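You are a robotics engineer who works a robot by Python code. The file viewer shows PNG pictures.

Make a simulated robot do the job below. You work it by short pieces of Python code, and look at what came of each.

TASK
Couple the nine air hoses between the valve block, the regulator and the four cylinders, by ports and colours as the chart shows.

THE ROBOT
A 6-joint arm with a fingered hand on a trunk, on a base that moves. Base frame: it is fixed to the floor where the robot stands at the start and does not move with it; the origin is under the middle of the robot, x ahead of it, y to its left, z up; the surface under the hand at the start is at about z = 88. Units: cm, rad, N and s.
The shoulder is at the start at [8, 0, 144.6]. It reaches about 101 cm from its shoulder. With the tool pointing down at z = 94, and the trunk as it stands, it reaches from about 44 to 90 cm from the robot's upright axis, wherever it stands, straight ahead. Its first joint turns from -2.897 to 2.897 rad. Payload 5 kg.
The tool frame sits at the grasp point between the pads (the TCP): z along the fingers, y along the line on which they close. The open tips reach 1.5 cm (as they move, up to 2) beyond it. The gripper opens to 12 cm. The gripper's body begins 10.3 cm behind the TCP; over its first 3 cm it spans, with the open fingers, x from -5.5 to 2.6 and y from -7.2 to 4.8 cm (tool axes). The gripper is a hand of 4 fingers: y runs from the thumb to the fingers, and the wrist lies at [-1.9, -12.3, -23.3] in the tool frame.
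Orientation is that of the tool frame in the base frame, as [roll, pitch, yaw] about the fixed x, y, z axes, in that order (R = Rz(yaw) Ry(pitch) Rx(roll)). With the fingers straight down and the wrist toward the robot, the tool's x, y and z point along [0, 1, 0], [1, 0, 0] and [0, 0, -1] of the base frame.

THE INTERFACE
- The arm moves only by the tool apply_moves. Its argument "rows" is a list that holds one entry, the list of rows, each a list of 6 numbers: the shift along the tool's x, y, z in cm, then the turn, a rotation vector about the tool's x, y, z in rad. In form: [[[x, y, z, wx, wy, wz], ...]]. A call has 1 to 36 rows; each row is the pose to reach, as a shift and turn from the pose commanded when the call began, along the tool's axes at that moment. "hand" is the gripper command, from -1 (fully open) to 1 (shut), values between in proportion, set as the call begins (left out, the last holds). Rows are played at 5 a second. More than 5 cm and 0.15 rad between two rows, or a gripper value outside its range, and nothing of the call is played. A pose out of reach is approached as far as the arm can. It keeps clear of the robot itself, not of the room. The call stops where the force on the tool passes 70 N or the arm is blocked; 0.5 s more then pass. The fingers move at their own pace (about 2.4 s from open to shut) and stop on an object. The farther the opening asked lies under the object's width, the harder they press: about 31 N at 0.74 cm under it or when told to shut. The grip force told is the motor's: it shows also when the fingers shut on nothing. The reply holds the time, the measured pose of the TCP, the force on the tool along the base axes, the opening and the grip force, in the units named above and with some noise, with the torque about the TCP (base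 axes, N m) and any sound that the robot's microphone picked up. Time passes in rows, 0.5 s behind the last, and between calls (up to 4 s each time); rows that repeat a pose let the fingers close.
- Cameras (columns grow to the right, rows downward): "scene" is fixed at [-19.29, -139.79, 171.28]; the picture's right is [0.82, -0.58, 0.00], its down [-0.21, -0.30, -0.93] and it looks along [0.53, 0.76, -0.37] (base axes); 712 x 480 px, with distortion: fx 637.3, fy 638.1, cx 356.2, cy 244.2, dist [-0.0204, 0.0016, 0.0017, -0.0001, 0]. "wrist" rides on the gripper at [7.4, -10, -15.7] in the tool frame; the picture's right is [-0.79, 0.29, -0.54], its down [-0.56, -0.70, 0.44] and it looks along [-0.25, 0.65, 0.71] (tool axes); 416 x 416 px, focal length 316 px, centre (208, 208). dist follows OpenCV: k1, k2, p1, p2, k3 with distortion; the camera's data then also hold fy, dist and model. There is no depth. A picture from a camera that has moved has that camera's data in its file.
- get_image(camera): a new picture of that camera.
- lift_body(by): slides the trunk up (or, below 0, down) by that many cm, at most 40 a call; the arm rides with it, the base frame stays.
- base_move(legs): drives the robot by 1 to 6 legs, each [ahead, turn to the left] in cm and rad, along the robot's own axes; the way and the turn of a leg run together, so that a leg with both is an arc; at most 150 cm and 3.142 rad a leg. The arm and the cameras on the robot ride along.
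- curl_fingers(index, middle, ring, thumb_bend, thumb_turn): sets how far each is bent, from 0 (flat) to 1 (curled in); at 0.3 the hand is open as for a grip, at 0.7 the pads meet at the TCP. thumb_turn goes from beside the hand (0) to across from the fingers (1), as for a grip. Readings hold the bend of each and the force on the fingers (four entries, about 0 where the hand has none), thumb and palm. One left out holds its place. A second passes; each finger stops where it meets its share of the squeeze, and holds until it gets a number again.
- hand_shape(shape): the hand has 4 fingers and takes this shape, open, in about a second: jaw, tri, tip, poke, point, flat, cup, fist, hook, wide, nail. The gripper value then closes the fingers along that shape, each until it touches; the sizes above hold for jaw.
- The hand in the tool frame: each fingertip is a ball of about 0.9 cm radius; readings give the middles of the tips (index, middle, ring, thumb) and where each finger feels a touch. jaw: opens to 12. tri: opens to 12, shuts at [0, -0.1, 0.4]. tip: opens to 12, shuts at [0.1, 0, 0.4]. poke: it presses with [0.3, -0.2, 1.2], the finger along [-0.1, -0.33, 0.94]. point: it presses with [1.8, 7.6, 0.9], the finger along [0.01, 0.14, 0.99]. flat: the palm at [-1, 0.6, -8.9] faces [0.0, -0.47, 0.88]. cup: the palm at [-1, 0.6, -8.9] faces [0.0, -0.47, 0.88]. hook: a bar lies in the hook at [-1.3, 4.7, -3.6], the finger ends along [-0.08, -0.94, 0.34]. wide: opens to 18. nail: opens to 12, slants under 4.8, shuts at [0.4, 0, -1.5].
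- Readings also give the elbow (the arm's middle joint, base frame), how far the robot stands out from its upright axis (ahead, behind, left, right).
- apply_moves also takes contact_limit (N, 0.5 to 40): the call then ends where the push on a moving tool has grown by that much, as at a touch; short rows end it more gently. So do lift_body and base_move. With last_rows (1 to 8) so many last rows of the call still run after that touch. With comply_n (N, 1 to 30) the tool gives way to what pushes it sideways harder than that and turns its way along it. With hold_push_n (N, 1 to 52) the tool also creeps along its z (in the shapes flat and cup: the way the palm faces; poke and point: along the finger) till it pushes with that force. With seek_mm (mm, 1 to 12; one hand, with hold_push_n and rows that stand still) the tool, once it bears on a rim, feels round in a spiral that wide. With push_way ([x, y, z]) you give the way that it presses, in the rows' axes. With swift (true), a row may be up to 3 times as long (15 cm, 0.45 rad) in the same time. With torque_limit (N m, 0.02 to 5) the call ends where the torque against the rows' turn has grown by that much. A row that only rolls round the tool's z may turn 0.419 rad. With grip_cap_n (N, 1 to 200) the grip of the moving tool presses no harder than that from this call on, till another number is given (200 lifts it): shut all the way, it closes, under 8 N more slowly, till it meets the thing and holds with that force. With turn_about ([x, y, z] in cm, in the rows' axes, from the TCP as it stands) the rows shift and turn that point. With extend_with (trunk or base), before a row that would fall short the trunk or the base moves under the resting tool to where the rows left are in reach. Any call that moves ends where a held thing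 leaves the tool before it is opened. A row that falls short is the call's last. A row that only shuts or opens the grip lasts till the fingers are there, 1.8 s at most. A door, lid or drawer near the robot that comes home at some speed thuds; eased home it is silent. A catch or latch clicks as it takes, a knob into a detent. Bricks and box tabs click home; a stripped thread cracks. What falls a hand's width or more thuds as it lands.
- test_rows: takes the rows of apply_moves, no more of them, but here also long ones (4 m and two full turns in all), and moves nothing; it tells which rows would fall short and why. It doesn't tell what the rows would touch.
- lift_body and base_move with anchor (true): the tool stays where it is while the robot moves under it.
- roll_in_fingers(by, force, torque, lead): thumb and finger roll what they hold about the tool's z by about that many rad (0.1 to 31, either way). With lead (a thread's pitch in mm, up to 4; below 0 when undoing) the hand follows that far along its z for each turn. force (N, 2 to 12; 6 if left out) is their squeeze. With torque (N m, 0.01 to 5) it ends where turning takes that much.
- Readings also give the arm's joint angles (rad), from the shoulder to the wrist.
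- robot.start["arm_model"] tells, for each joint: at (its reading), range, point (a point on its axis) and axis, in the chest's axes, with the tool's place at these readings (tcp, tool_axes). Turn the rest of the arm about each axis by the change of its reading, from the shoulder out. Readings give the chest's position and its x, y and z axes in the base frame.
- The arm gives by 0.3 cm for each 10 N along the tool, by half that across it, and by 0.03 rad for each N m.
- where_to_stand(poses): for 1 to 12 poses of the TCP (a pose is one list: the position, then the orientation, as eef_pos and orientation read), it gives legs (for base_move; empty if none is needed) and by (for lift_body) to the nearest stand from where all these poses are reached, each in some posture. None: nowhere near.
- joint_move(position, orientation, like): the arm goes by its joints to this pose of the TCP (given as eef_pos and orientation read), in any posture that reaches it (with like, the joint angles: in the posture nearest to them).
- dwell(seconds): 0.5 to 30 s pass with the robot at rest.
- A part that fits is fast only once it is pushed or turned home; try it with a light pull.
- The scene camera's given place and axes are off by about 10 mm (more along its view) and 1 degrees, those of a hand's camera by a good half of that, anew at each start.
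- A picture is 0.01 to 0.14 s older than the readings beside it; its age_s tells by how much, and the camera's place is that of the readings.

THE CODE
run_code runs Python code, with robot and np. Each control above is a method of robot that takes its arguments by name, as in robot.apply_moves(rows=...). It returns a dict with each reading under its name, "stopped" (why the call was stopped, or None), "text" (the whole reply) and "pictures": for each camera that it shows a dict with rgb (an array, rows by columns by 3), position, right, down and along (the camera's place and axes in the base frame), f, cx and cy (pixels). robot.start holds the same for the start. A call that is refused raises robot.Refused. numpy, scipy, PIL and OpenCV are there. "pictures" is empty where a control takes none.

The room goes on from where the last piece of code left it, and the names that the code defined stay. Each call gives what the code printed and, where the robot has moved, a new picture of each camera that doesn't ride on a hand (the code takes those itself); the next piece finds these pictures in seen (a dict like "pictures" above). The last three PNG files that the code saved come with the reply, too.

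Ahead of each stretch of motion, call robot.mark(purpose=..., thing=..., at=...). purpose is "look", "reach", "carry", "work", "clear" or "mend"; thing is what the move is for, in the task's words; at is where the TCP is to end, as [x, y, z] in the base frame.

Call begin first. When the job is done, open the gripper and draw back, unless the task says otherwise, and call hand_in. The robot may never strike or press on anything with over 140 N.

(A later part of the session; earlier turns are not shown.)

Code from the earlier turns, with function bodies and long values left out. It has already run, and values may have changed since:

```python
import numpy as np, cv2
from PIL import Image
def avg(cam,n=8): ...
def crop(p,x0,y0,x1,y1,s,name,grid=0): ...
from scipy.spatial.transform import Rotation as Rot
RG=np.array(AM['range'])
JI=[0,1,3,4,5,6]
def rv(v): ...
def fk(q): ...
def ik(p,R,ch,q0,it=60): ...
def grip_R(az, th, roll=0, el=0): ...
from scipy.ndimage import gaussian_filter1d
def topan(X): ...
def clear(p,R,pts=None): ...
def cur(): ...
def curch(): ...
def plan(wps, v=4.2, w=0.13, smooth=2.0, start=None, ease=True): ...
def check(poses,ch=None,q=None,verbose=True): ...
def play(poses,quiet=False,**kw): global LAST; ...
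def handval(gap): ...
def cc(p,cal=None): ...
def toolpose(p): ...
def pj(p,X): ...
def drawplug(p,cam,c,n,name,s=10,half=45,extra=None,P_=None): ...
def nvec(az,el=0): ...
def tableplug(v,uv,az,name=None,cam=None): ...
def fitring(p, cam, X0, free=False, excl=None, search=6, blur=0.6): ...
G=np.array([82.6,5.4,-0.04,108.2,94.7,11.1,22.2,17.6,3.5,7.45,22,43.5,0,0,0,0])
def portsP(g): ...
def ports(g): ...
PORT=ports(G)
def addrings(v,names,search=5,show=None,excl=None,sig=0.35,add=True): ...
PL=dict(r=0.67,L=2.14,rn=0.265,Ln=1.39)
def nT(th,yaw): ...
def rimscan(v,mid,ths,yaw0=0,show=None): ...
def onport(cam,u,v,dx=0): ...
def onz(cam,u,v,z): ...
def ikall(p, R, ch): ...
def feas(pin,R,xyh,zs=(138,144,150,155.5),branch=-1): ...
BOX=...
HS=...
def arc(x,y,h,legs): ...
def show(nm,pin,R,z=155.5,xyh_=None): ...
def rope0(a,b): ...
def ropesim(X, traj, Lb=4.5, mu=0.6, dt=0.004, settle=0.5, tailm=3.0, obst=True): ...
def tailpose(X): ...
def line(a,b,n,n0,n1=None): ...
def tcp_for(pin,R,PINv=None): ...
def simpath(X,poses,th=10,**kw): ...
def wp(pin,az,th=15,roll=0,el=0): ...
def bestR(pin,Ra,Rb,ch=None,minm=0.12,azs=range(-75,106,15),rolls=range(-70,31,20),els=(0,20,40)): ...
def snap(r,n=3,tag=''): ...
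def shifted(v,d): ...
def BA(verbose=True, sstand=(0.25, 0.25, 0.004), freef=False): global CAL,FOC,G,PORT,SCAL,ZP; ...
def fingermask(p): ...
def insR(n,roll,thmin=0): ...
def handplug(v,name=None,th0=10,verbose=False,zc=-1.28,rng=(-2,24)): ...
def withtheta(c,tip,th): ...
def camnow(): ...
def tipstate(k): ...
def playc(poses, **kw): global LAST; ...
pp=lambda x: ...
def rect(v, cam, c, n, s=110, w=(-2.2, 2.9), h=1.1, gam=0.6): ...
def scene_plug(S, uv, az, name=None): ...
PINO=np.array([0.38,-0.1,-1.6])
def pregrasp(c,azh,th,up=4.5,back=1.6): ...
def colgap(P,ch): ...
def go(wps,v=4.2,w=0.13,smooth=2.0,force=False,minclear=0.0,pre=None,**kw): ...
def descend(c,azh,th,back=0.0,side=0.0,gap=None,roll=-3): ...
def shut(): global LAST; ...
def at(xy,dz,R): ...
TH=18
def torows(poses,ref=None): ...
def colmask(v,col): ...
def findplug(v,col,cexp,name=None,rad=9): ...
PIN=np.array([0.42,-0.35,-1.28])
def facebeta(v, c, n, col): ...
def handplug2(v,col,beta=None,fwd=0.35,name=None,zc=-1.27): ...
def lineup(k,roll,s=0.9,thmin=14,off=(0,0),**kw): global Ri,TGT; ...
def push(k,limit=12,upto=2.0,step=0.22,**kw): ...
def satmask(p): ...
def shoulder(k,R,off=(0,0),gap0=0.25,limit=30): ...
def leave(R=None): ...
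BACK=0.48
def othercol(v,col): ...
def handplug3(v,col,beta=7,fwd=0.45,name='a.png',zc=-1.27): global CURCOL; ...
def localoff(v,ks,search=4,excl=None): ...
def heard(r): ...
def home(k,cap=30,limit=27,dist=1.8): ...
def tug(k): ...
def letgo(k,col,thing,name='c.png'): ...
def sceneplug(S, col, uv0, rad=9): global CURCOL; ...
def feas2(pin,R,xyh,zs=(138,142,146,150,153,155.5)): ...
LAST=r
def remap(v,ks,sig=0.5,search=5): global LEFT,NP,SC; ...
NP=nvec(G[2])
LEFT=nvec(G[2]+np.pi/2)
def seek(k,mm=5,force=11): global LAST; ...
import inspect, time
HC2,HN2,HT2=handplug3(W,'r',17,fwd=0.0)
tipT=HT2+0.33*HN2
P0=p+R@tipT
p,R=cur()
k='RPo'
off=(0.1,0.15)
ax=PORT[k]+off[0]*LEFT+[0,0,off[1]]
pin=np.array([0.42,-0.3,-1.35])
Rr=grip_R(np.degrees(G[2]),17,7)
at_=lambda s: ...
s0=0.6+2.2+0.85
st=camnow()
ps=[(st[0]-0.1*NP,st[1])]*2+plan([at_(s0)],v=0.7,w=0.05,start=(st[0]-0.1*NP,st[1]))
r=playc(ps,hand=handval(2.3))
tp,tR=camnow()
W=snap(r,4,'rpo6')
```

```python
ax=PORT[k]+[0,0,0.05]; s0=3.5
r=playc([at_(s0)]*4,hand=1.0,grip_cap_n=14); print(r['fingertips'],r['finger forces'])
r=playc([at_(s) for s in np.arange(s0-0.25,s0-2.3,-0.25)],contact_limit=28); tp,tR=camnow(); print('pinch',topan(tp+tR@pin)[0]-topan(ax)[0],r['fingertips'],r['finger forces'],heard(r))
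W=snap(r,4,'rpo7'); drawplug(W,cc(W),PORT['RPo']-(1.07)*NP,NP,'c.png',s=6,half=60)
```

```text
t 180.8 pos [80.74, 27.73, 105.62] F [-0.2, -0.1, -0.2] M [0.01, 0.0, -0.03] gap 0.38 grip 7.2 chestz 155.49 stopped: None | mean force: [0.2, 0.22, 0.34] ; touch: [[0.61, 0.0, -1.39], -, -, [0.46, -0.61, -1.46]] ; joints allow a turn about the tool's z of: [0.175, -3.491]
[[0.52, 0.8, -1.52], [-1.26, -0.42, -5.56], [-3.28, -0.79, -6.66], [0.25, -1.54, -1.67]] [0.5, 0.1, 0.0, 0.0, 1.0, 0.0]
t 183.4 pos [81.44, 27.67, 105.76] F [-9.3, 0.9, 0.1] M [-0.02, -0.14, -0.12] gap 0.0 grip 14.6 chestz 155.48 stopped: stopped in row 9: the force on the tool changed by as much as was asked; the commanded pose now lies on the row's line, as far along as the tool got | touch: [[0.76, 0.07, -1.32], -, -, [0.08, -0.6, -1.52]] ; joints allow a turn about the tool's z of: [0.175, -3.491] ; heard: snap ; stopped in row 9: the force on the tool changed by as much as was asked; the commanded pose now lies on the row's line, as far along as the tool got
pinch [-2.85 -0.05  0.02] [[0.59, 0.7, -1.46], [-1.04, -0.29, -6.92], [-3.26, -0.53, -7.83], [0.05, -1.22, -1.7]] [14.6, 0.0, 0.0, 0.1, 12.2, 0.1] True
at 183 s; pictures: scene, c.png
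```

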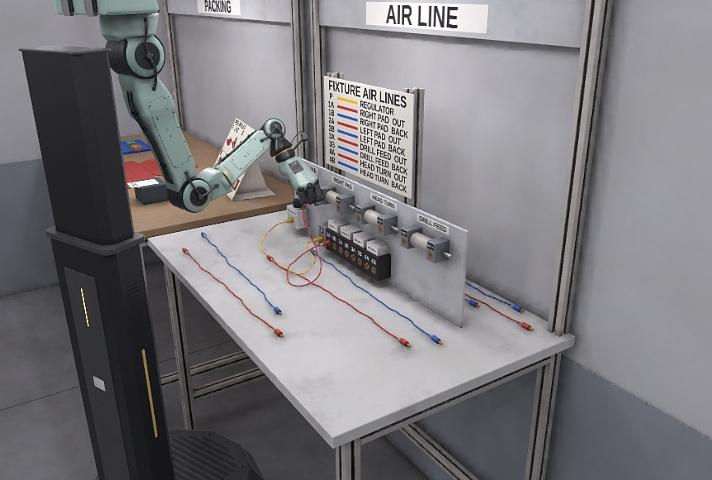

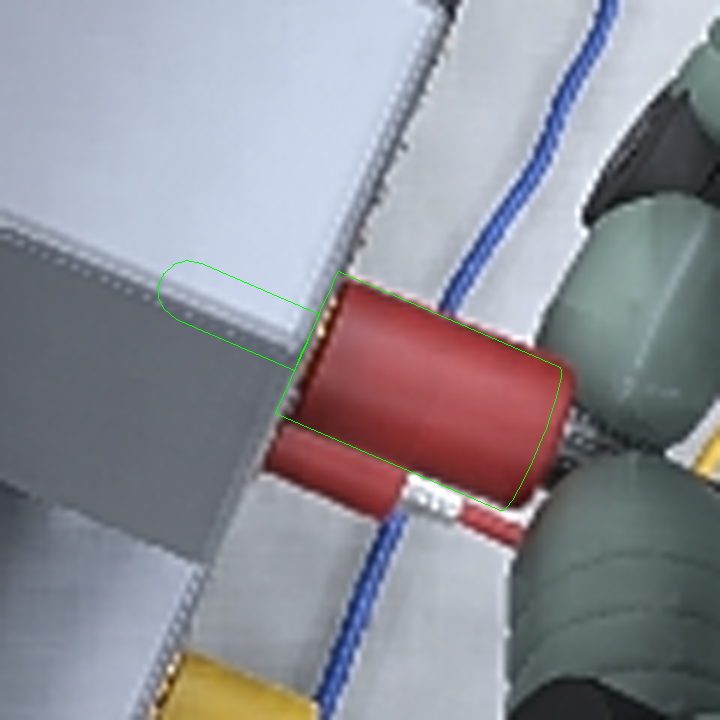

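```python
r=tug('RPo')
W=snap(r,4,'rpo8'); drawplug(W,cc(W),PORT['RPo']-(1.07)*NP,NP,'c.png',s=6,half=60)
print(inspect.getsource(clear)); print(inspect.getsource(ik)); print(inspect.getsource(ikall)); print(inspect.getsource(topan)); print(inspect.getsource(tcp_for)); print(PIN,PINO,PL)
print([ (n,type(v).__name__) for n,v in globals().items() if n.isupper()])
```

```text
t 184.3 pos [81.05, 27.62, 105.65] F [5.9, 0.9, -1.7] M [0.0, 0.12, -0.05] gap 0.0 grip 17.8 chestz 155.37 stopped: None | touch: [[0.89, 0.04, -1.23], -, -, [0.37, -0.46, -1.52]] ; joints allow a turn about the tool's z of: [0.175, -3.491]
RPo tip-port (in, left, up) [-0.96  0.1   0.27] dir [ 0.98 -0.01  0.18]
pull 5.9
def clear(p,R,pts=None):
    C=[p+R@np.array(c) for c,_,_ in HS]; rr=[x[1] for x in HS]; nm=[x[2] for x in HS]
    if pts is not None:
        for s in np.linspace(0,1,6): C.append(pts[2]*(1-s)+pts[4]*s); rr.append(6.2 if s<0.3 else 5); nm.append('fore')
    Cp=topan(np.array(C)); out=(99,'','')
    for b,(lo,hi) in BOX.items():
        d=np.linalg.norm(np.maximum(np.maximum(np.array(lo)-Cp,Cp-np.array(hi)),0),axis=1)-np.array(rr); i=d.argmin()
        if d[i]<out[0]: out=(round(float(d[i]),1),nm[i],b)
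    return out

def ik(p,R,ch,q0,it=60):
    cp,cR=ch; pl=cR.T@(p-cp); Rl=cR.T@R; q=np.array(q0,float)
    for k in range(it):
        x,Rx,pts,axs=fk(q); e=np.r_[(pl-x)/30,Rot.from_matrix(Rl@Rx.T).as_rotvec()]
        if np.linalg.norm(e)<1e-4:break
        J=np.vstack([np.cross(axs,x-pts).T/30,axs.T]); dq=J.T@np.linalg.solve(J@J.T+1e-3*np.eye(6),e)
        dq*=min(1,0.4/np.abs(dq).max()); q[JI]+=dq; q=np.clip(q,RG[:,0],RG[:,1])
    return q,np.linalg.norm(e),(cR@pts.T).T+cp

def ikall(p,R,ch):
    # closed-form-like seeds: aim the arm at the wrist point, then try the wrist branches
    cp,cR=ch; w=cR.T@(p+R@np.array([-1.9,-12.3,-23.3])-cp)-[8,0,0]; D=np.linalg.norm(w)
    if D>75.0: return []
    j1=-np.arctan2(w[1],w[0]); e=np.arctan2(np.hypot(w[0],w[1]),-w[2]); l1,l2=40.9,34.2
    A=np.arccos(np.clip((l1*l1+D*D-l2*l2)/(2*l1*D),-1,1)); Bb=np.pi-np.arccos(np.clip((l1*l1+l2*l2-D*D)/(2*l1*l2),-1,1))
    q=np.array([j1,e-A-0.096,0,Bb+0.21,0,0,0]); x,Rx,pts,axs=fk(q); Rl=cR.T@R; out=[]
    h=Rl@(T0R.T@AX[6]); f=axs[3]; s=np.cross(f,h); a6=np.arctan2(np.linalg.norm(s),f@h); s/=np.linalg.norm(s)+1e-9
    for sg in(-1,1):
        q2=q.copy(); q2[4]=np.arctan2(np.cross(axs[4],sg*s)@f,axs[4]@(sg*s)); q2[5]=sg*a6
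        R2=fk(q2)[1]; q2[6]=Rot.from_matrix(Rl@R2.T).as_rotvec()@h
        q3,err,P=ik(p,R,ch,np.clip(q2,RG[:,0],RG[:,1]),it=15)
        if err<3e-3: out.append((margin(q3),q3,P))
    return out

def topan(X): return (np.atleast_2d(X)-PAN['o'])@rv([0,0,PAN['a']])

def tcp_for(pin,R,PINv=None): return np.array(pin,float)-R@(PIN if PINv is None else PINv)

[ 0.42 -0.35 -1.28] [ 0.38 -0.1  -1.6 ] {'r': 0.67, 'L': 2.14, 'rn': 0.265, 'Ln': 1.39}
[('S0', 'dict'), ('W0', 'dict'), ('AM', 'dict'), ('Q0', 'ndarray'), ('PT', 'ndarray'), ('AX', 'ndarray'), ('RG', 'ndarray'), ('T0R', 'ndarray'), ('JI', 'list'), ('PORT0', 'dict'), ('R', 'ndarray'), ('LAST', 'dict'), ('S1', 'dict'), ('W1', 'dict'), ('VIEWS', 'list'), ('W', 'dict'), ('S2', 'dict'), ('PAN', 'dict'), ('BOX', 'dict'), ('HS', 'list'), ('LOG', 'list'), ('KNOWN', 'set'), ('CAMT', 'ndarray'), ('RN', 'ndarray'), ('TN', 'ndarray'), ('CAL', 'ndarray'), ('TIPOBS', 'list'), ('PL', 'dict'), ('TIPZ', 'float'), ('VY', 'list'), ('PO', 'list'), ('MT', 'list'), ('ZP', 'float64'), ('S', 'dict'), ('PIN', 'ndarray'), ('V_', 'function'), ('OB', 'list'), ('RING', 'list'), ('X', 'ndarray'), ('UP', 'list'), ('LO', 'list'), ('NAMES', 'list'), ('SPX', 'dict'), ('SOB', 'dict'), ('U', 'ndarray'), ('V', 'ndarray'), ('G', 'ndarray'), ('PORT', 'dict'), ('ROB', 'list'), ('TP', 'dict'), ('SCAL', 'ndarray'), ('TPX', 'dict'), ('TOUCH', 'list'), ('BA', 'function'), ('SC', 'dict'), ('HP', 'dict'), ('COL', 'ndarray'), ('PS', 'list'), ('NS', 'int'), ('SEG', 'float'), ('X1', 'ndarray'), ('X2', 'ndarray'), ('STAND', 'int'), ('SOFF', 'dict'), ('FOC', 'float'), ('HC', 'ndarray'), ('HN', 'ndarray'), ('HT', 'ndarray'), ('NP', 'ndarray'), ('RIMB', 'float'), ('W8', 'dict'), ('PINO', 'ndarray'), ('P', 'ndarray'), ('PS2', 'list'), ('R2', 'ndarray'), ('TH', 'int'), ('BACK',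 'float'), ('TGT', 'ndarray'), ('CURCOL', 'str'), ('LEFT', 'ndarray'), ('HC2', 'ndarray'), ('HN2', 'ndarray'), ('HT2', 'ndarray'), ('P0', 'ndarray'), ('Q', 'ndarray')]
at 184 s; pictures: scene, c.png
```

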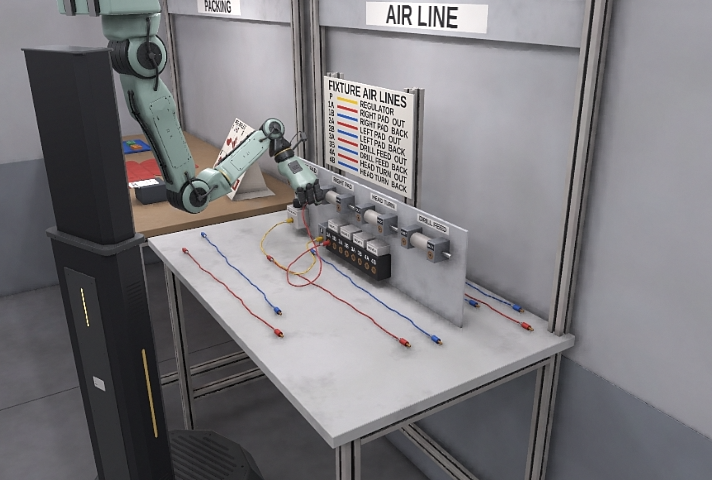

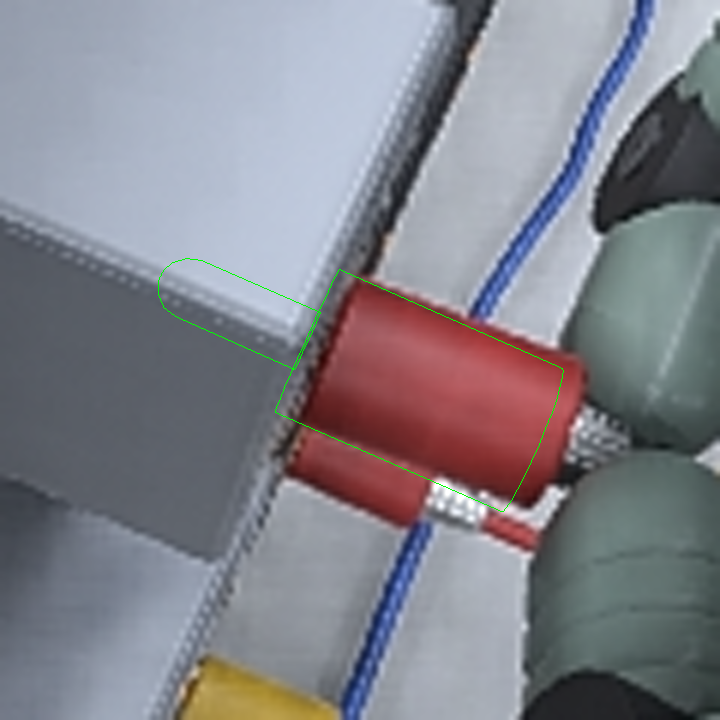

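```python
DONE=['REG','P','1A','RPo']
print(HS); print(BOX)
def stubgap(p,R,keys=None,verbose=False):
    # clearance of the hand to plugs that are in place and the first part of their hoses
    C=np.array([p+R@np.array(c) for c,_,_ in HS]); rr=np.array([x[1] for x in HS]); out=[]
    for k in keys or DONE:
        pl=np.array([PORT[k]-s*NP for s in(0.5,1.2,2,3)]); ho=np.array([PORT[k]-s*NP-[0,0,dz] for s,dz in((4.5,0.1),(6,0.5),(8,1.5),(10,3))])
        for nm,X,r0 in(('plug',pl,0.7),('hose',ho,0.2)):
            D=np.linalg.norm(C[:,None]-X[None],axis=2)-rr[:,None]-r0; i=np.unravel_index(D.argmin(),D.shape); out.append((round(float(D.min()),1),k,nm,HS[i[0]][2]))
    return sorted(out)[:3]
for kk in ['1B','2A','2B','3A']:
  for roll in (25,33,40):
    Rr=grip_R(np.degrees(G[2]),18,roll); p=PORT[kk]-1.6*NP-Rr@PIN
    print(kk,roll,clear(p,Rr),stubgap(p,Rr))
S=avg('scene',6); c,az=sceneplug(S,'b',(278,311))
crop(S,150,190,420,370,4,'a.png',20)
```

```text
[((7.7, -11.1, -17.2), 2.1, 'cam'), ((4, -10, -18.5), 1.3, 'strut'), ((-1.9, -12.3, -23.3), 5.0, 'wrist'), ((-1.6, -7.5, -17), 4.0, 'hbase'), ((-1.5, -2, -12.5), 4.2, 'palm'), ((-1.5, 2, -10), 3.8, 'palm2'), ((0.5, -5, -9), 2.3, 'thumb0'), ((0.3, -3.8, -2.5), 1.15, 'thumb1'), ((0.4, 4, -4), 1.1, 'index1'), ((-3.5, 3, -3.9), 1.1, 'ringk'), ((-3.5, 0.5, -4.3), 1.05, 'ringd'), ((-1.3, 3.3, -3.3), 1.1, 'midk'), ((-3.7, 4, -7), 1.3, 'ring0')]
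{'panel': ([5, -41.5, 88], [6.2, 51, 115]), 'valve': ([0, -10, 90.8], [5, 24.5, 100.3]), 'reg': ([0, 40, 91.2], [5, 48, 101]), 'chart': ([6.8, -17, 88], [12, 31, 145]), 'table': ([-45, -60.5, 80], [26.5, 68, 88]), 'wall': ([27.5, -62, 0], [40, 200, 250]), 'post': ([23, -60, 88], [27, -55, 250]), 'barrel': ([0.6, -35, 106], [5, 46, 110.2]), 'LPo': ([0, np.float64(43.4335117438659), 105.4], [5, np.float64(46.6335117438659), 110.7]), 'LPb': ([0, np.float64(32.24169589096754), 105.4], [5, np.float64(35.441695890967544), 110.7]), 'RPo': ([0, np.float64(20.91675587193295), 105.4], [5, np.float64(24.116755871932952), 110.7]), 'RPb': ([0, np.float64(9.724940019034594), 105.4], [5, np.float64(12.924940019034594), 110.7]), 'HTo': ([0, np.float64(-1.6), 105.4], [5, np.float64(1.6), 110.7]), 'HTb': ([0, np.float64(-12.791815852898356), 105.4], [5, np.float64(-9.591815852898357), 110.7]), 'DFo': ([0, np.float64(-24.116755871932952), 105.4], [5, np.float64(-20.91675587193295), 110.7]), 'DFb': ([0, np.float64(-35.30857172483131), 105.4], [5, np.float64(-32.10857172483131), 110.7])}
1B 25 (1.0, 'thumb1', 'valve') [(0.8, '1A', 'plug', 'thumb1'), (2.3, '1A', 'hose', 'thumb1'), (4.1, 'P', 'plug', 'thumb1')]
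1B 33 (1.0, 'thumb1', 'valve') [(1.3, '1A', 'plug', 'thumb1'), (2.7, '1A', 'hose', 'thumb1'), (4.6, 'P', 'plug', 'thumb1')]
1B 40 (0.9, 'cam', 'RPb') [(1.6, '1A', 'plug', 'thumb1'), (3.0, '1A', 'hose', 'thumb1'), (5.0, 'P', 'plug', 'thumb1')]
2A 25 (1.0, 'cam', 'RPb') [(3.6, '1A', 'plug', 'thumb1'), (4.6, '1A', 'hose', 'thumb1'), (7.8, 'P', 'plug', 'thumb1')]
2A 33 (1.0, 'thumb1', 'valve') [(4.1, '1A', 'plug', 'thumb1'), (5.1, '1A', 'hose', 'thumb1'), (8.2, 'P', 'plug', 'thumb1')]
2A 40 (1.0, 'thumb1', 'valve') [(4.5, '1A', 'plug', 'thumb1'), (5.5, '1A', 'hose', 'thumb1'), (8.6, 'P', 'plug', 'thumb1')]
2B 25 (1.0, 'thumb1', 'valve') [(6.9, '1A', 'plug', 'thumb1'), (7.8, '1A', 'hose', 'thumb1'), (11.2, 'P', 'plug', 'thumb1')]
2B 33 (1.0, 'thumb1', 'valve') [(7.4, '1A', 'plug', 'thumb1'), (8.2, '1A', 'hose', 'thumb1'), (11.7, 'P', 'plug', 'thumb1')]
2B 40 (1.0, 'thumb1', 'valve') [(7.8, '1A', 'plug', 'thumb1'), (8.6, '1A', 'hose', 'thumb1'), (12.1, 'P', 'plug', 'thumb1')]
3A 25 (1.0, 'thumb1', 'valve') [(10.7, '1A', 'plug', 'thumb1'), (11.4, '1A', 'hose', 'thumb1'), (15.1, 'P', 'plug', 'thumb1')]
3A 33 (1.0, 'thumb1', 'valve') [(11.1, '1A', 'plug', 'thumb1'), (11.9, '1A', 'hose', 'thumb1'), (15.5, 'P', 'plug', 'thumb1')]
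3A 40 (0.9, 'cam', 'HTo') [(11.5, '1A', 'plug', 'thumb1'), (12.3, '1A', 'hose', 'thumb1'), (15.9, 'P', 'plug', 'thumb1')]
scene plug [51.81 -0.81] az -97 cost 4.6
at 184 s; pictures: a.png
```

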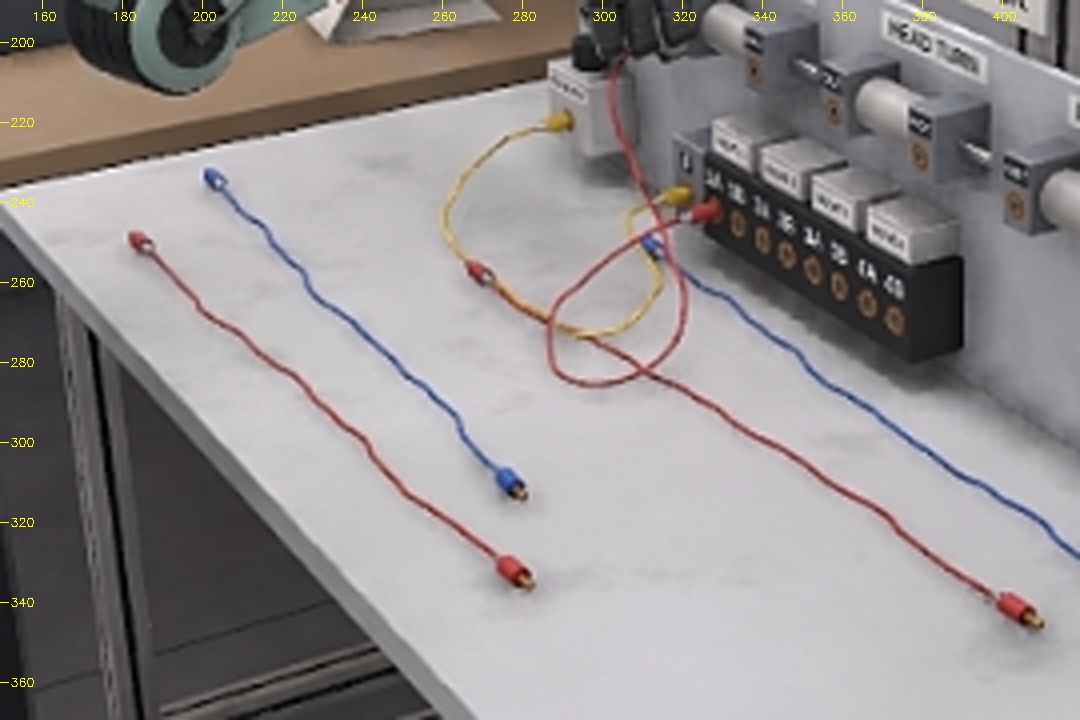

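```python
def relpre():
    p,R=cur(); return [(p+0.15*NP,R),(p+0.2*NP,R),(p-0.1*NP-0.3*R[:,2],R),(p-0.7*NP-1.3*R[:,2],R),(p-1.8*NP-2.8*R[:,2],R)]
c1=c.copy(); azh=-89
pg=pregrasp(c1,azh,TH,4.5,1.5)
print(feas2(np.r_[c1[:2],89],grip_R(azh,TH,-3),(24.1,26.3,0.365),zs=(155.5,))[:3])
pre=relpre()
wps=[wp([72,24,111],-12,18,5),wp([58,8,104],-62,18,0),pg]
ps=pre+plan(wps,4.2,0.13,2.0,start=pre[-1]); check(ps)
print(robot.test_rows(rows=[torows(ps)])['text'])
```

```text
(0.08, 155.5, array([ 0.92,  0.04,  0.  ,  1.46, -0.63, -1.93,  2.57]))
check n=19 ikerr=0.231 jointmargin=(np.float64(0.0), 5, 6) maxstep=0.11 clear=(2.7, 'thumb1', 'RPo', 1) q=[ 0.86  0.    0.    1.62 -0.64 -2.01  2.55]
would fall short: row 7, 8, 9, 10, 11, 12, 13, 14, 15, 16, 17, 18, 19 (row 7: joint 5 at its end (1 is at the shoulder); short by 1.9 cm and 0.052 rad; no clear posture reaches the last pose from here; it does with the base 10.0 cm ahead and 0.0 to the left; it does with the tool turned by [0.017, -0.244, 0.087] rad about the base axes; with extend_with the robot looks for a place from which the rows are in reach)
fingertips at the last pose, as now bent (base frame): [[51.0, 1.8, 93.3], [52.1, 5.2, 97.9], [52.3, 7.6, 98.1], [52.9, 2.3, 93.4]]
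at 184 s; pictures: scene
```

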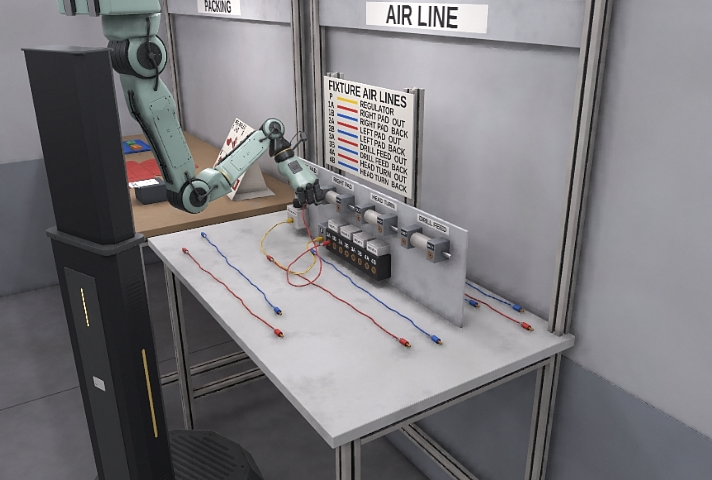

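```python
def ikfree(p,R,ch,q0,it=40):
    cp,cR=ch; pl=cR.T@(p-cp); Rl=cR.T@R; q=np.array(q0,float)
    for k in range(it):
        x,Rx,pts,axs=fk(q); e=np.r_[(pl-x)/30,Rot.from_matrix(Rl@Rx.T).as_rotvec()]
        if np.linalg.norm(e)<1e-4:break
        J=np.vstack([np.cross(axs,x-pts).T/30,axs.T]); dq=J.T@np.linalg.solve(J@J.T+1e-3*np.eye(6),e); dq*=min(1,0.4/np.abs(dq).max()); q[JI]+=dq
    return q,(cR@axs.T).T
def relax(ps,lim=-1.93,ch=None,q=None,keeplast=False):
    # lean the hand about the pinch where the wrist's bend would come near its end
    ch=ch or curch(); q=np.array(LAST['joint angles']) if q is None else q; ws=[]
    for p,R in ps:
        pin=p+R@PIN; R2=R
        for _ in range(8):
            q,axs=ikfree(pin-R2@PIN,R2,ch,q)
            if q[5]>lim-0.003: break
            R2=rv(axs[4]*(lim-q[5])*1.0)@R2
        ws.append(Rot.from_matrix(R2@R.T).as_rotvec())
    ws=np.array(ws); 
    if len(ws)>4:
        s=gaussian_filter1d(ws,1.0,axis=0,mode='nearest'); ws=np.where((np.linalg.norm(s,axis=1)>np.linalg.norm(ws,axis=1))[:,None],s,ws)
    if keeplast: ws[-1]=0
    print('lean max',np.linalg.norm(ws,axis=1).max().round(2),'last',np.linalg.norm(ws[-1]).round(2))
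    return [(p+R@PIN-rv(w)@R@PIN,rv(w)@R) for (p,R),w in zip(ps,ws)]
def steps(ps,ref=None):
    P=[ref or cur()]+ps; return max(np.linalg.norm(b[0]-a[0]) for a,b in zip(P[:-1],P[1:])),max(Rot.from_matrix(b[1]@a[1].T).magnitude() for a,b in zip(P[:-1],P[1:]))
def mk(wps,v=4.2,w=0.125,smooth=2.0,pre=None,lim=-1.93):
    for _ in range(5):
        ps=(pre or [])+plan(wps,v,w,smooth,start=pre[-1] if pre else None); ps=relax(ps,lim); a,b=steps(ps)
        if a<4.95 and b<0.148: break
        v*=0.9; w*=0.9
    ok,worst,q=check(ps); t=robot.test_rows(rows=[torows(ps[::2] if len(ps)>36 else ps)])['text']
    if 'every row is in reach' not in t: print(t); ok=False
    print('stub',min(stubgap(*x)[0] for x in ps[len(pre or []):]))
    return ps,ok,worst
def go2(wps,v=4.2,w=0.125,smooth=2.0,pre=None,lim=-1.93,minclear=0.0,**kw):
    ps,ok,worst=mk(wps,v,w,smooth,pre,lim)
    if not ok or worst[0]<minclear: raise RuntimeError('plan refused')
    return play(ps,**kw)
wps=[wp([72,24,110],-12,18,5),wp([58,8,102],-62,18,0),pg]
ps,ok,worst=mk(wps,pre=pre)
print(RG)
```

```text
lean max 0.2 last 0.17
check n=19 ikerr=0.000 jointmargin=(np.float64(0.07), 5, 13) maxstep=0.09 clear=(2.7, 'thumb1', 'RPo', 1) q=[ 0.84 -0.1   0.    1.75 -0.64 -1.93  2.55]
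stub (4.0, 'RPo', 'hose', 'thumb1')
[[-2.86  2.86]
 [-1.15  2.16]
 [ 0.    0.  ]
 [ 0.03  2.57]
 [-2.86  2.86]
 [-2.01  2.01]
 [-3.    3.  ]]
at 184 s; pictures: scene
```

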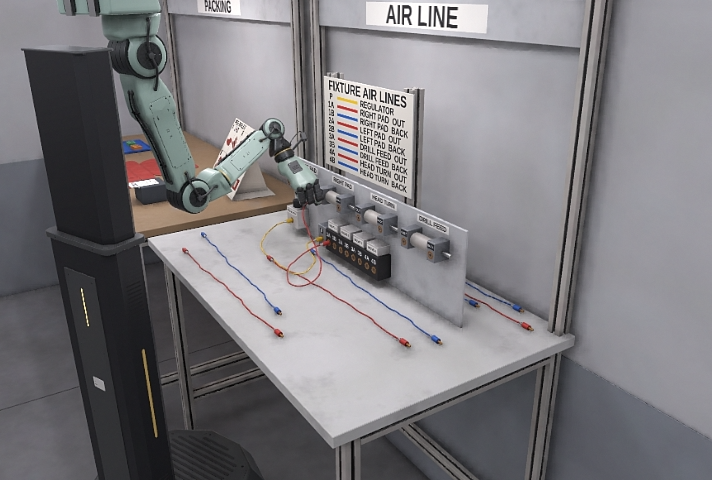

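```python
robot.mark(purpose="clear",thing="red hose at RIGHT PAD OUT",at=list(pre[-1][0]))
r=play(relax(pre),hand=handval(2.6)); Wd=snap(r,3,'RPodone'); drawplug(Wd,cc(Wd),PORT['RPo']-1.07*NP,NP,'c.png',s=5,half=60)
robot.mark(purpose="reach",thing="blue hose plug",at=list(pg[0]))
r=go2(wps)
W=snap(r,3,'b1b'); CURCOL='b'; c,az=findplug(W,'b',c1,'a.png'); print(c,az)
```

```text
lean max 0.04 last 0.04
t 185.9 pos [78.18, 27.61, 108.36] F [-0.7, -0.4, 0.2] M [0.0, 0.0, -0.02] gap 2.76 grip 0.0 chestz 155.48 stopped: None | joints allow a turn about the tool's z of: [0.0, -3.316]
lean max 0.2 last 0.16
check n=14 ikerr=0.000 jointmargin=(np.float64(0.07), 5, 8) maxstep=0.09 clear=(4.6, 'ringk', 'table', 13) q=[ 0.84 -0.1   0.    1.74 -0.64 -1.93  2.55]
stub (4.2, 'RPo', 'hose', 'thumb1')
t 189.1 pos [51.98, 1.65, 91.58] F [0.0, 0.2, -0.3] M [0.03, 0.02, -0.02] gap 2.76 grip 0.0 chestz 155.5 stopped: None | joints allow a turn about the tool's z of: [0.349, -0.873]
plug [51.66 -0.41 88.78] az -95.7 err 0.098
[51.66 -0.41 88.78] -95.73971469368541
at 189 s; pictures: scene, c.png, a.png
```

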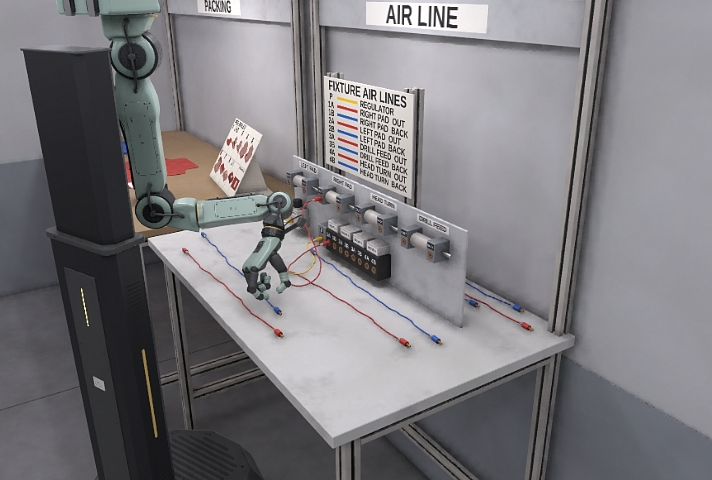

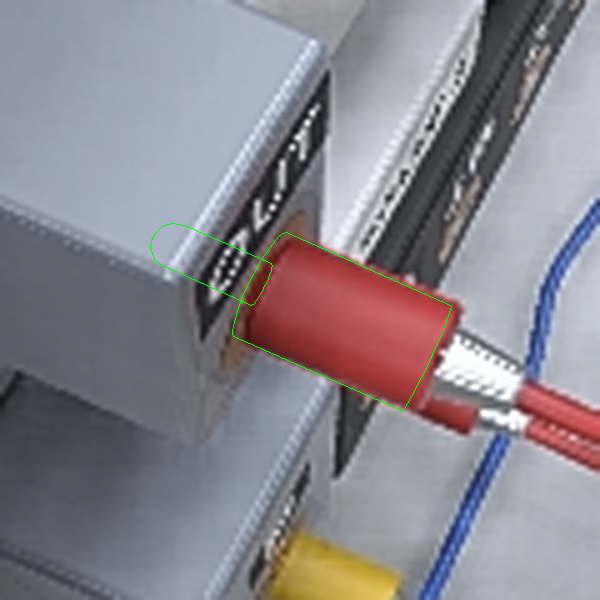

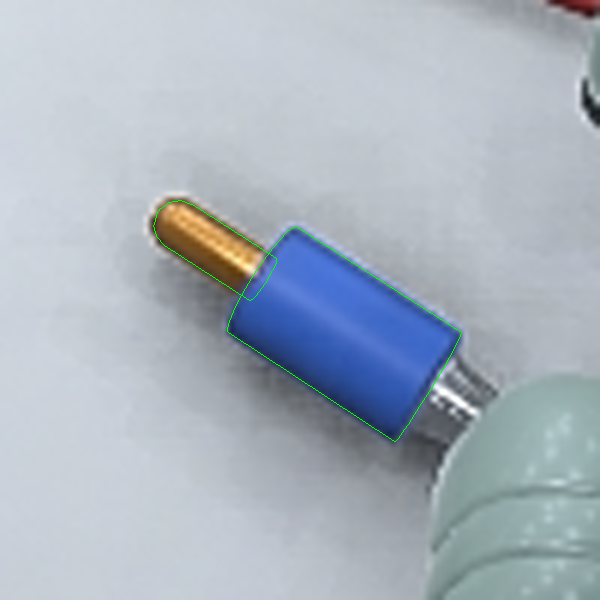

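```python
def descend(c,azh,th,back=0.0,side=0.0,gap=None,roll=-3,az=None):
    R=grip_R(azh,th,roll); n=nvec(np.radians(azh if az is None else az)); pin=np.array([c[0],c[1],88.98])-back*n+side*nvec(np.radians(azh+90)); tg=pin-R@PINO
    st=camnow(); ps=plan([(tg+[0,0,1.5],R)],v=1.6,w=0.1,start=st,ease=False)+[(tg+[0,0,dz],R) for dz in(1.0,0.6,0.3,0.1,-0.1,-0.3,-0.5)]
    ps=relax(ps,-1.96); ok,worst,q=check(ps); assert ok
    kw={} if gap is None else dict(hand=handval(gap))
    r=playc(ps,contact_limit=3,**kw); tp,tR=camnow(); t=np.array(r['fingertips']); print('tips',tp+tR@t[0],tp+tR@t[3],'want',pin); return r
robot.mark(purpose="reach",thing="blue hose plug",at=[c[0],c[1],87.5])
r=descend(c,-88,TH,back=BACK,az=az)
W=snap(r,3,'b1b_down'); Image.fromarray(np.clip(W['rgb'][170:370,130:330],0,255).astype(np.uint8)).resize((800,800),Image.BICUBIC).save('a.png')
```

```text
lean max 0.0 last 0.0
check n=10 ikerr=0.000 jointmargin=(np.float64(0.05), 5, 2) maxstep=0.08 clear=(-0.0, 'thumb1', 'table', 9) q=[ 0.91  0.03  0.    1.44 -0.63 -1.91  2.59]
t 192.2 pos [51.86, 0.09, 87.39] F [1.3, -0.2, 2.3] M [0.02, -0.06, 0.01] gap 2.74 grip 0.0 chestz 155.5 stopped: stopped in row 9: the force on the tool changed by as much as was asked; the commanded pose now lies on the row's line, as far along as the tool got | touch: [-, -, -, [-0.3, -2.61, -0.72]] ; joints allow a turn about the tool's z of: [0.349, -1.396] ; stopped in row 9: the force on the tool changed by as much as was asked; the commanded pose now lies on the row's line, as far along as the tool got
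tips [49.45  0.05 89.22] [54.05  0.3  89.08] want [51.7   0.06 88.98]
at 192 s; pictures: scene, a.png
```

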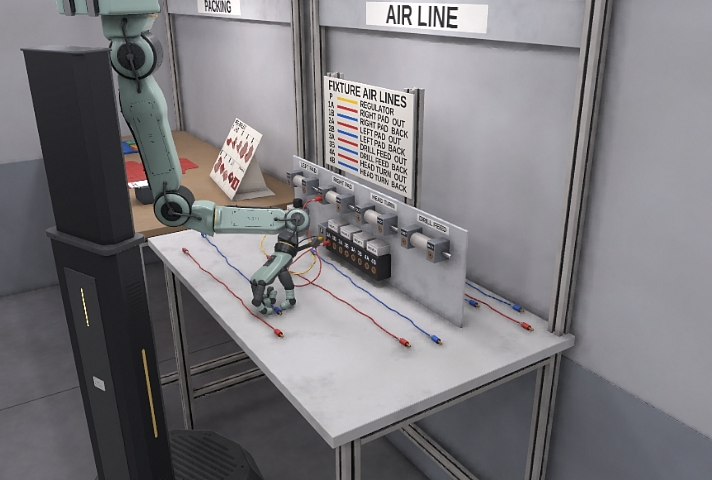

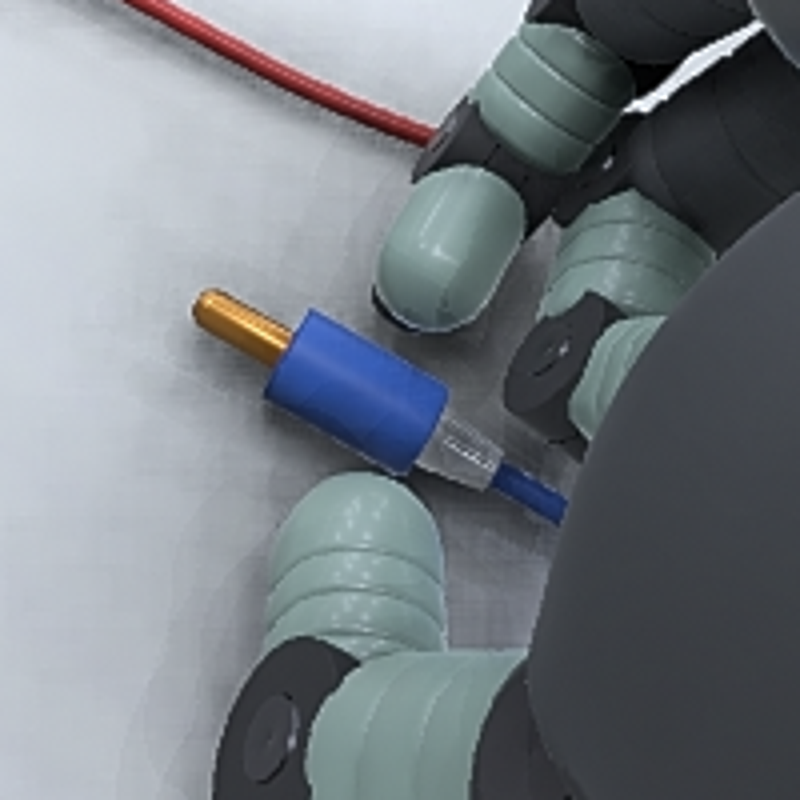

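```python
r=shut()
W=snap(r,4,'b1b_shut'); Image.fromarray(np.clip(W['rgb'][170:370,130:330],0,255).astype(np.uint8)).resize((800,800),Image.BICUBIC).save('b.png')
HC,HN,HT=handplug3(W,'b',7)
```

```text
t 194.8 pos [51.78, 0.21, 87.46] F [0.5, 0.3, 5.6] M [0.01, -0.03, -0.02] gap 0.75 grip 5.3 chestz 155.5 stopped: None | mean force: [-0.13, -0.19, 3.79] ; touch: [[0.41, 0.42, -1.35], -, -, [0.03, -1.34, -1.24]] ; joints allow a turn about the tool's z of: [0.524, -1.396]
[[0.59, 1.06, -1.36], [-1.11, -0.34, -6.73], [-3.26, -0.6, -7.58], [0.4, -1.72, -1.73]] [5.6, 0.0, 0.1, 0.0, 7.3, 0.0]
in hand: beta 7 centre [ 0.91 -0.32 -1.21] theta 14.5 yaw -0.7 tip [ 3.29 -0.34 -0.6 ] err 0.101
at 195 s; pictures: scene, b.png, a.png
```

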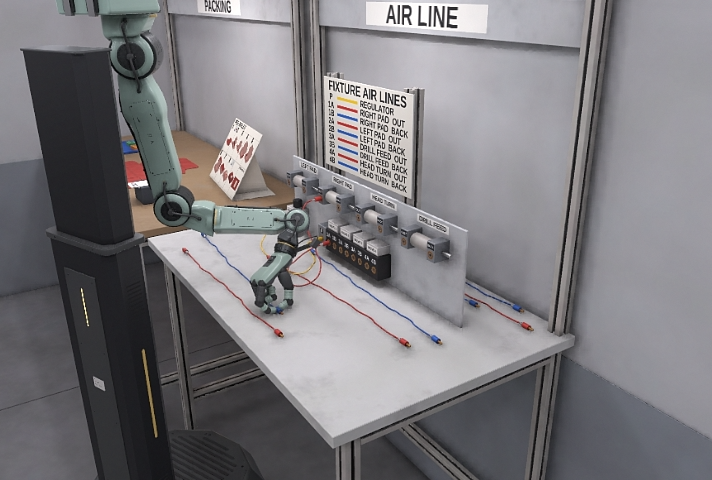

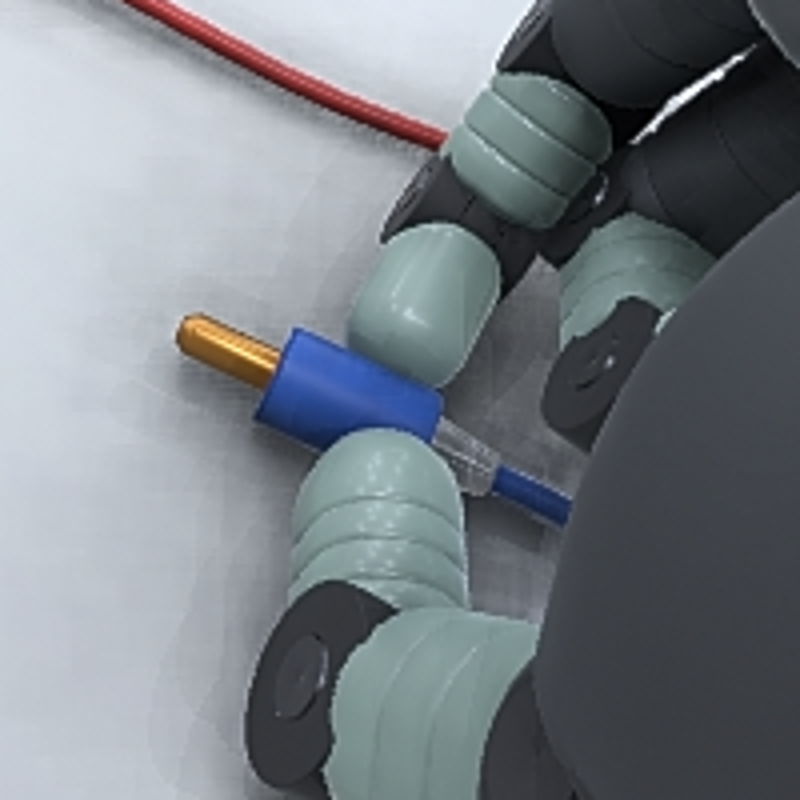

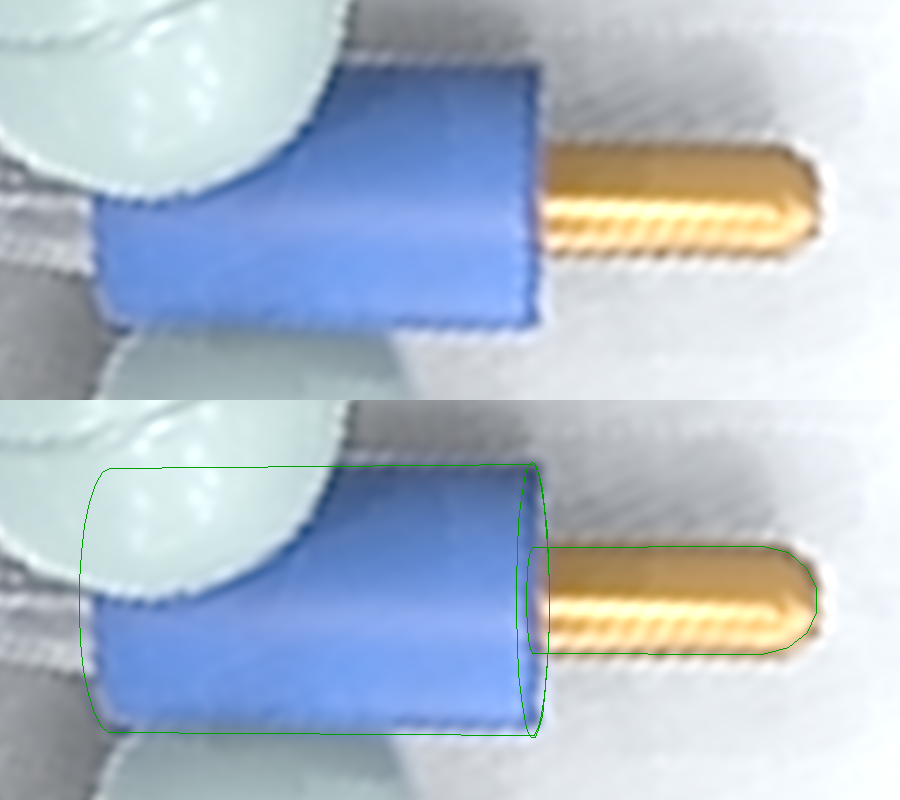

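```python
CURCOL='b'
tp,tR=toolpose(W); ct,azt=tableplug(W,pj(cc(W),tp+tR@HC)[0],-88,None); print('table fit in tool',tR.T@(ct-tp),tR.T@nvec(np.radians(azt)))
def carry(wps,thing,cap=12,**kw):
    p,R=cur(); robot.mark(purpose="carry",thing=thing,at=list(wps[-1][0]))
    return go2([(p+[0,0,3.5],R)]+wps,pre=[(p+[0,0,0.6],R)],grip_cap_n=cap,hand=1.0,minclear=-1,**kw)
def standoff(k,roll,s=8.2,az=6): return wp(PORT[k]-s*NP+[0,0,1.2],az,16,roll)
r=carry([wp([61,2,96],-58,18,8),wp([73,10,96],-15,17,24),standoff('1B',30,az=3)],'blue hose to 1B')
W=snap(r,6,'1B_so'); HC,HN,HT=handplug3(W,'b',4); addrings(W,['1B','2A','2B','3A'],show='b.png',add=False)
```

```text
plug [51.96 -0.54 88.78] az -89.2 err 0.134
table fit in tool [ 0.86 -0.23 -1.08] [0.95 0.02 0.31]
lean max 0.07 last 0.0
check n=17 ikerr=0.000 jointmargin=(np.float64(0.08), 5, 1) maxstep=0.10 clear=(1.3, 'thumb1', 'table', 0) q=[ 0.64 -0.02  0.    1.81 -0.06 -1.54  1.4 ]
stub (4.1, '1A', 'hose', 'thumb1')
t 198.7 pos [75.55, 19.9, 93.15] F [0.2, -0.4, 0.6] M [0.02, 0.0, -0.01] gap 0.43 grip 11.4 chestz 155.5 stopped: None | touch: [[0.42, 0.38, -1.19], -, -, [0.22, -0.94, -1.41]] ; joints allow a turn about the tool's z of: [0.873, -3.491]
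in hand: beta 4 centre [ 0.88 -0.45 -1.12] theta 19.3 yaw -2.9 tip [ 3.2  -0.58 -0.31] err 0.146
1B [ 87.97 209.  ] d [-0.31  3.74] amp [0.75] e 0.138 1.0
2A [126.48 151.23] d [-0.26  3.46] amp [0.77] e 0.138 1.0
2B [159.45 101.68] d [-0.01  2.84] amp [0.76] e 0.132 1.0
3A [192.56  52.  ] d [0.08 2.51] amp [0.7] e 0.124 1.0
at 199 s; pictures: scene, a.png, b.png
```

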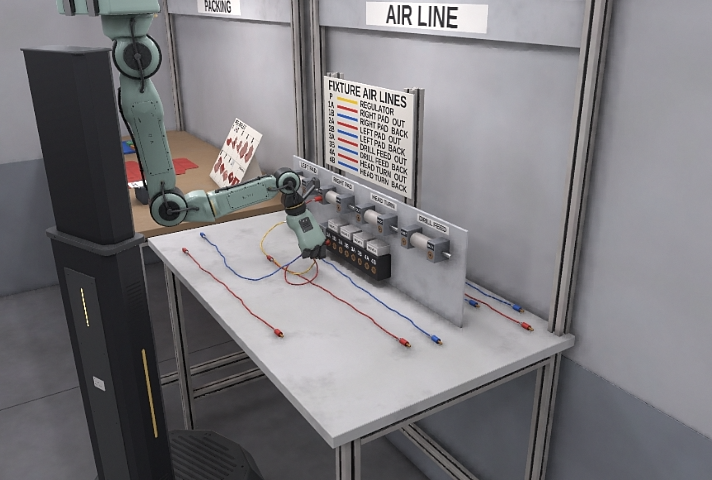

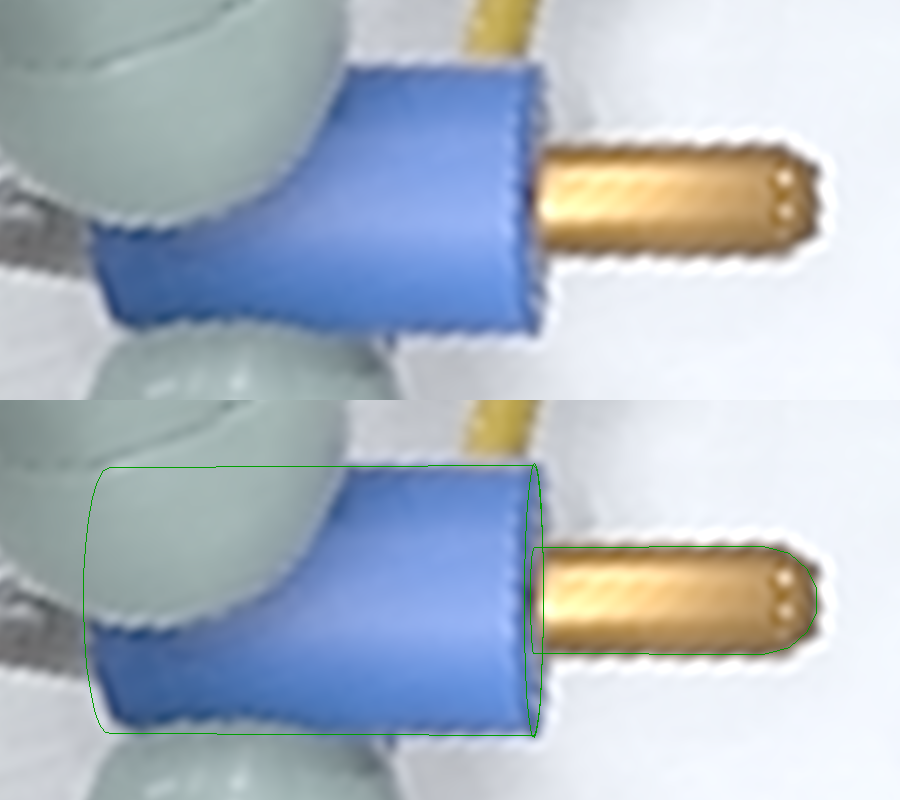

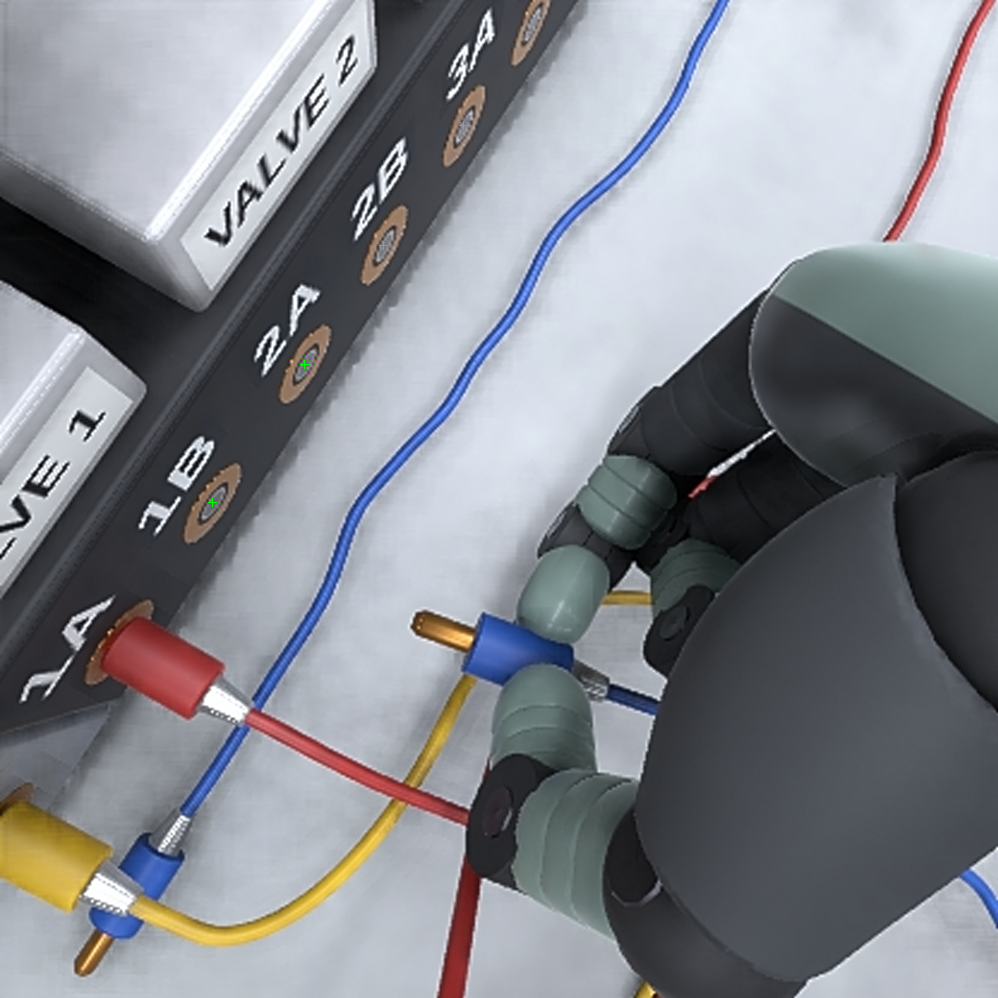

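```python
handplug3.__defaults__=(7,0.45,'a.png',-1.14)
HC,HN,HT=handplug3(W,'b',6,name=None)
remap(W,['1B','2A','2B','3A']); off=localoff(W,['1B','2A'])
robot.mark(purpose="work",thing="blue hose plug into 1B",at=list(PORT['1B']-1.5*NP+[0,0,-1]))
d=lineup('1B',33,off=off); print(off)
W2=snap(LAST,4,'1B_lu'); handplug3(W2,'b',6,name=None); Image.fromarray(np.clip(W2['rgb'][170:370,90:290],0,255).astype(np.uint8)).resize((800,800),Image.BICUBIC).save('a.png')
```

```text
in hand: beta 6 centre [ 0.86 -0.41 -1.05] theta 17.5 yaw -3.9 tip [ 3.2  -0.58 -0.31] err 0.143
1B [ 87.97 209.  ] d [-0.31  3.74] amp [0.75] e 0.138 1.0
2A [126.48 151.23] d [-0.26  3.46] amp [0.77] e 0.138 1.0
2B [159.45 101.68] d [-0.01  2.84] amp [0.76] e 0.132 1.0
3A [192.56  52.  ] d [0.08 2.51] amp [0.7] e 0.124 1.0
map [ 83.1    5.16  -0.05 107.2   93.54] res [-0.01 -1.17  0.17 -1.01 -0.17  0.01 -0.16  0.4 ]
1B px [-0.02  0.58] amp [0.75] 0.14
2A px [-0.1   0.51] amp [0.77] 0.14
local offset (in,left,up) -0.01 0.03 -0.0
check n=5 ikerr=0.000 jointmargin=(np.float64(0.47), 5, 0) maxstep=0.11 clear=(0.6, 'thumb1', 'valve', 4) q=[ 0.6   0.15  0.    1.59 -0.07 -1.52  1.62]
t 199.9 pos [80.1, 20.33, 92.5] F [0.6, -0.2, 0.3] M [0.02, 0.05, 0.02] gap 0.43 grip 12.1 chestz 155.5 stopped: None | touch: [[0.51, 0.48, -1.17], -, -, [0.19, -0.89, -1.29]] ; joints allow a turn about the tool's z of: [1.745, -4.014]
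1B tip-port (in, left, up) [-0.79  0.1   0.07] dir [ 1.  0. -0.]
(np.float64(0.027357114547982064), np.float64(-0.004908810097350394))
in hand: beta 6 centre [ 0.9  -0.41 -1.04] theta 17.3 yaw -4.0 tip [ 3.24 -0.59 -0.31] err 0.192
at 200 s; pictures: scene, a.png
```

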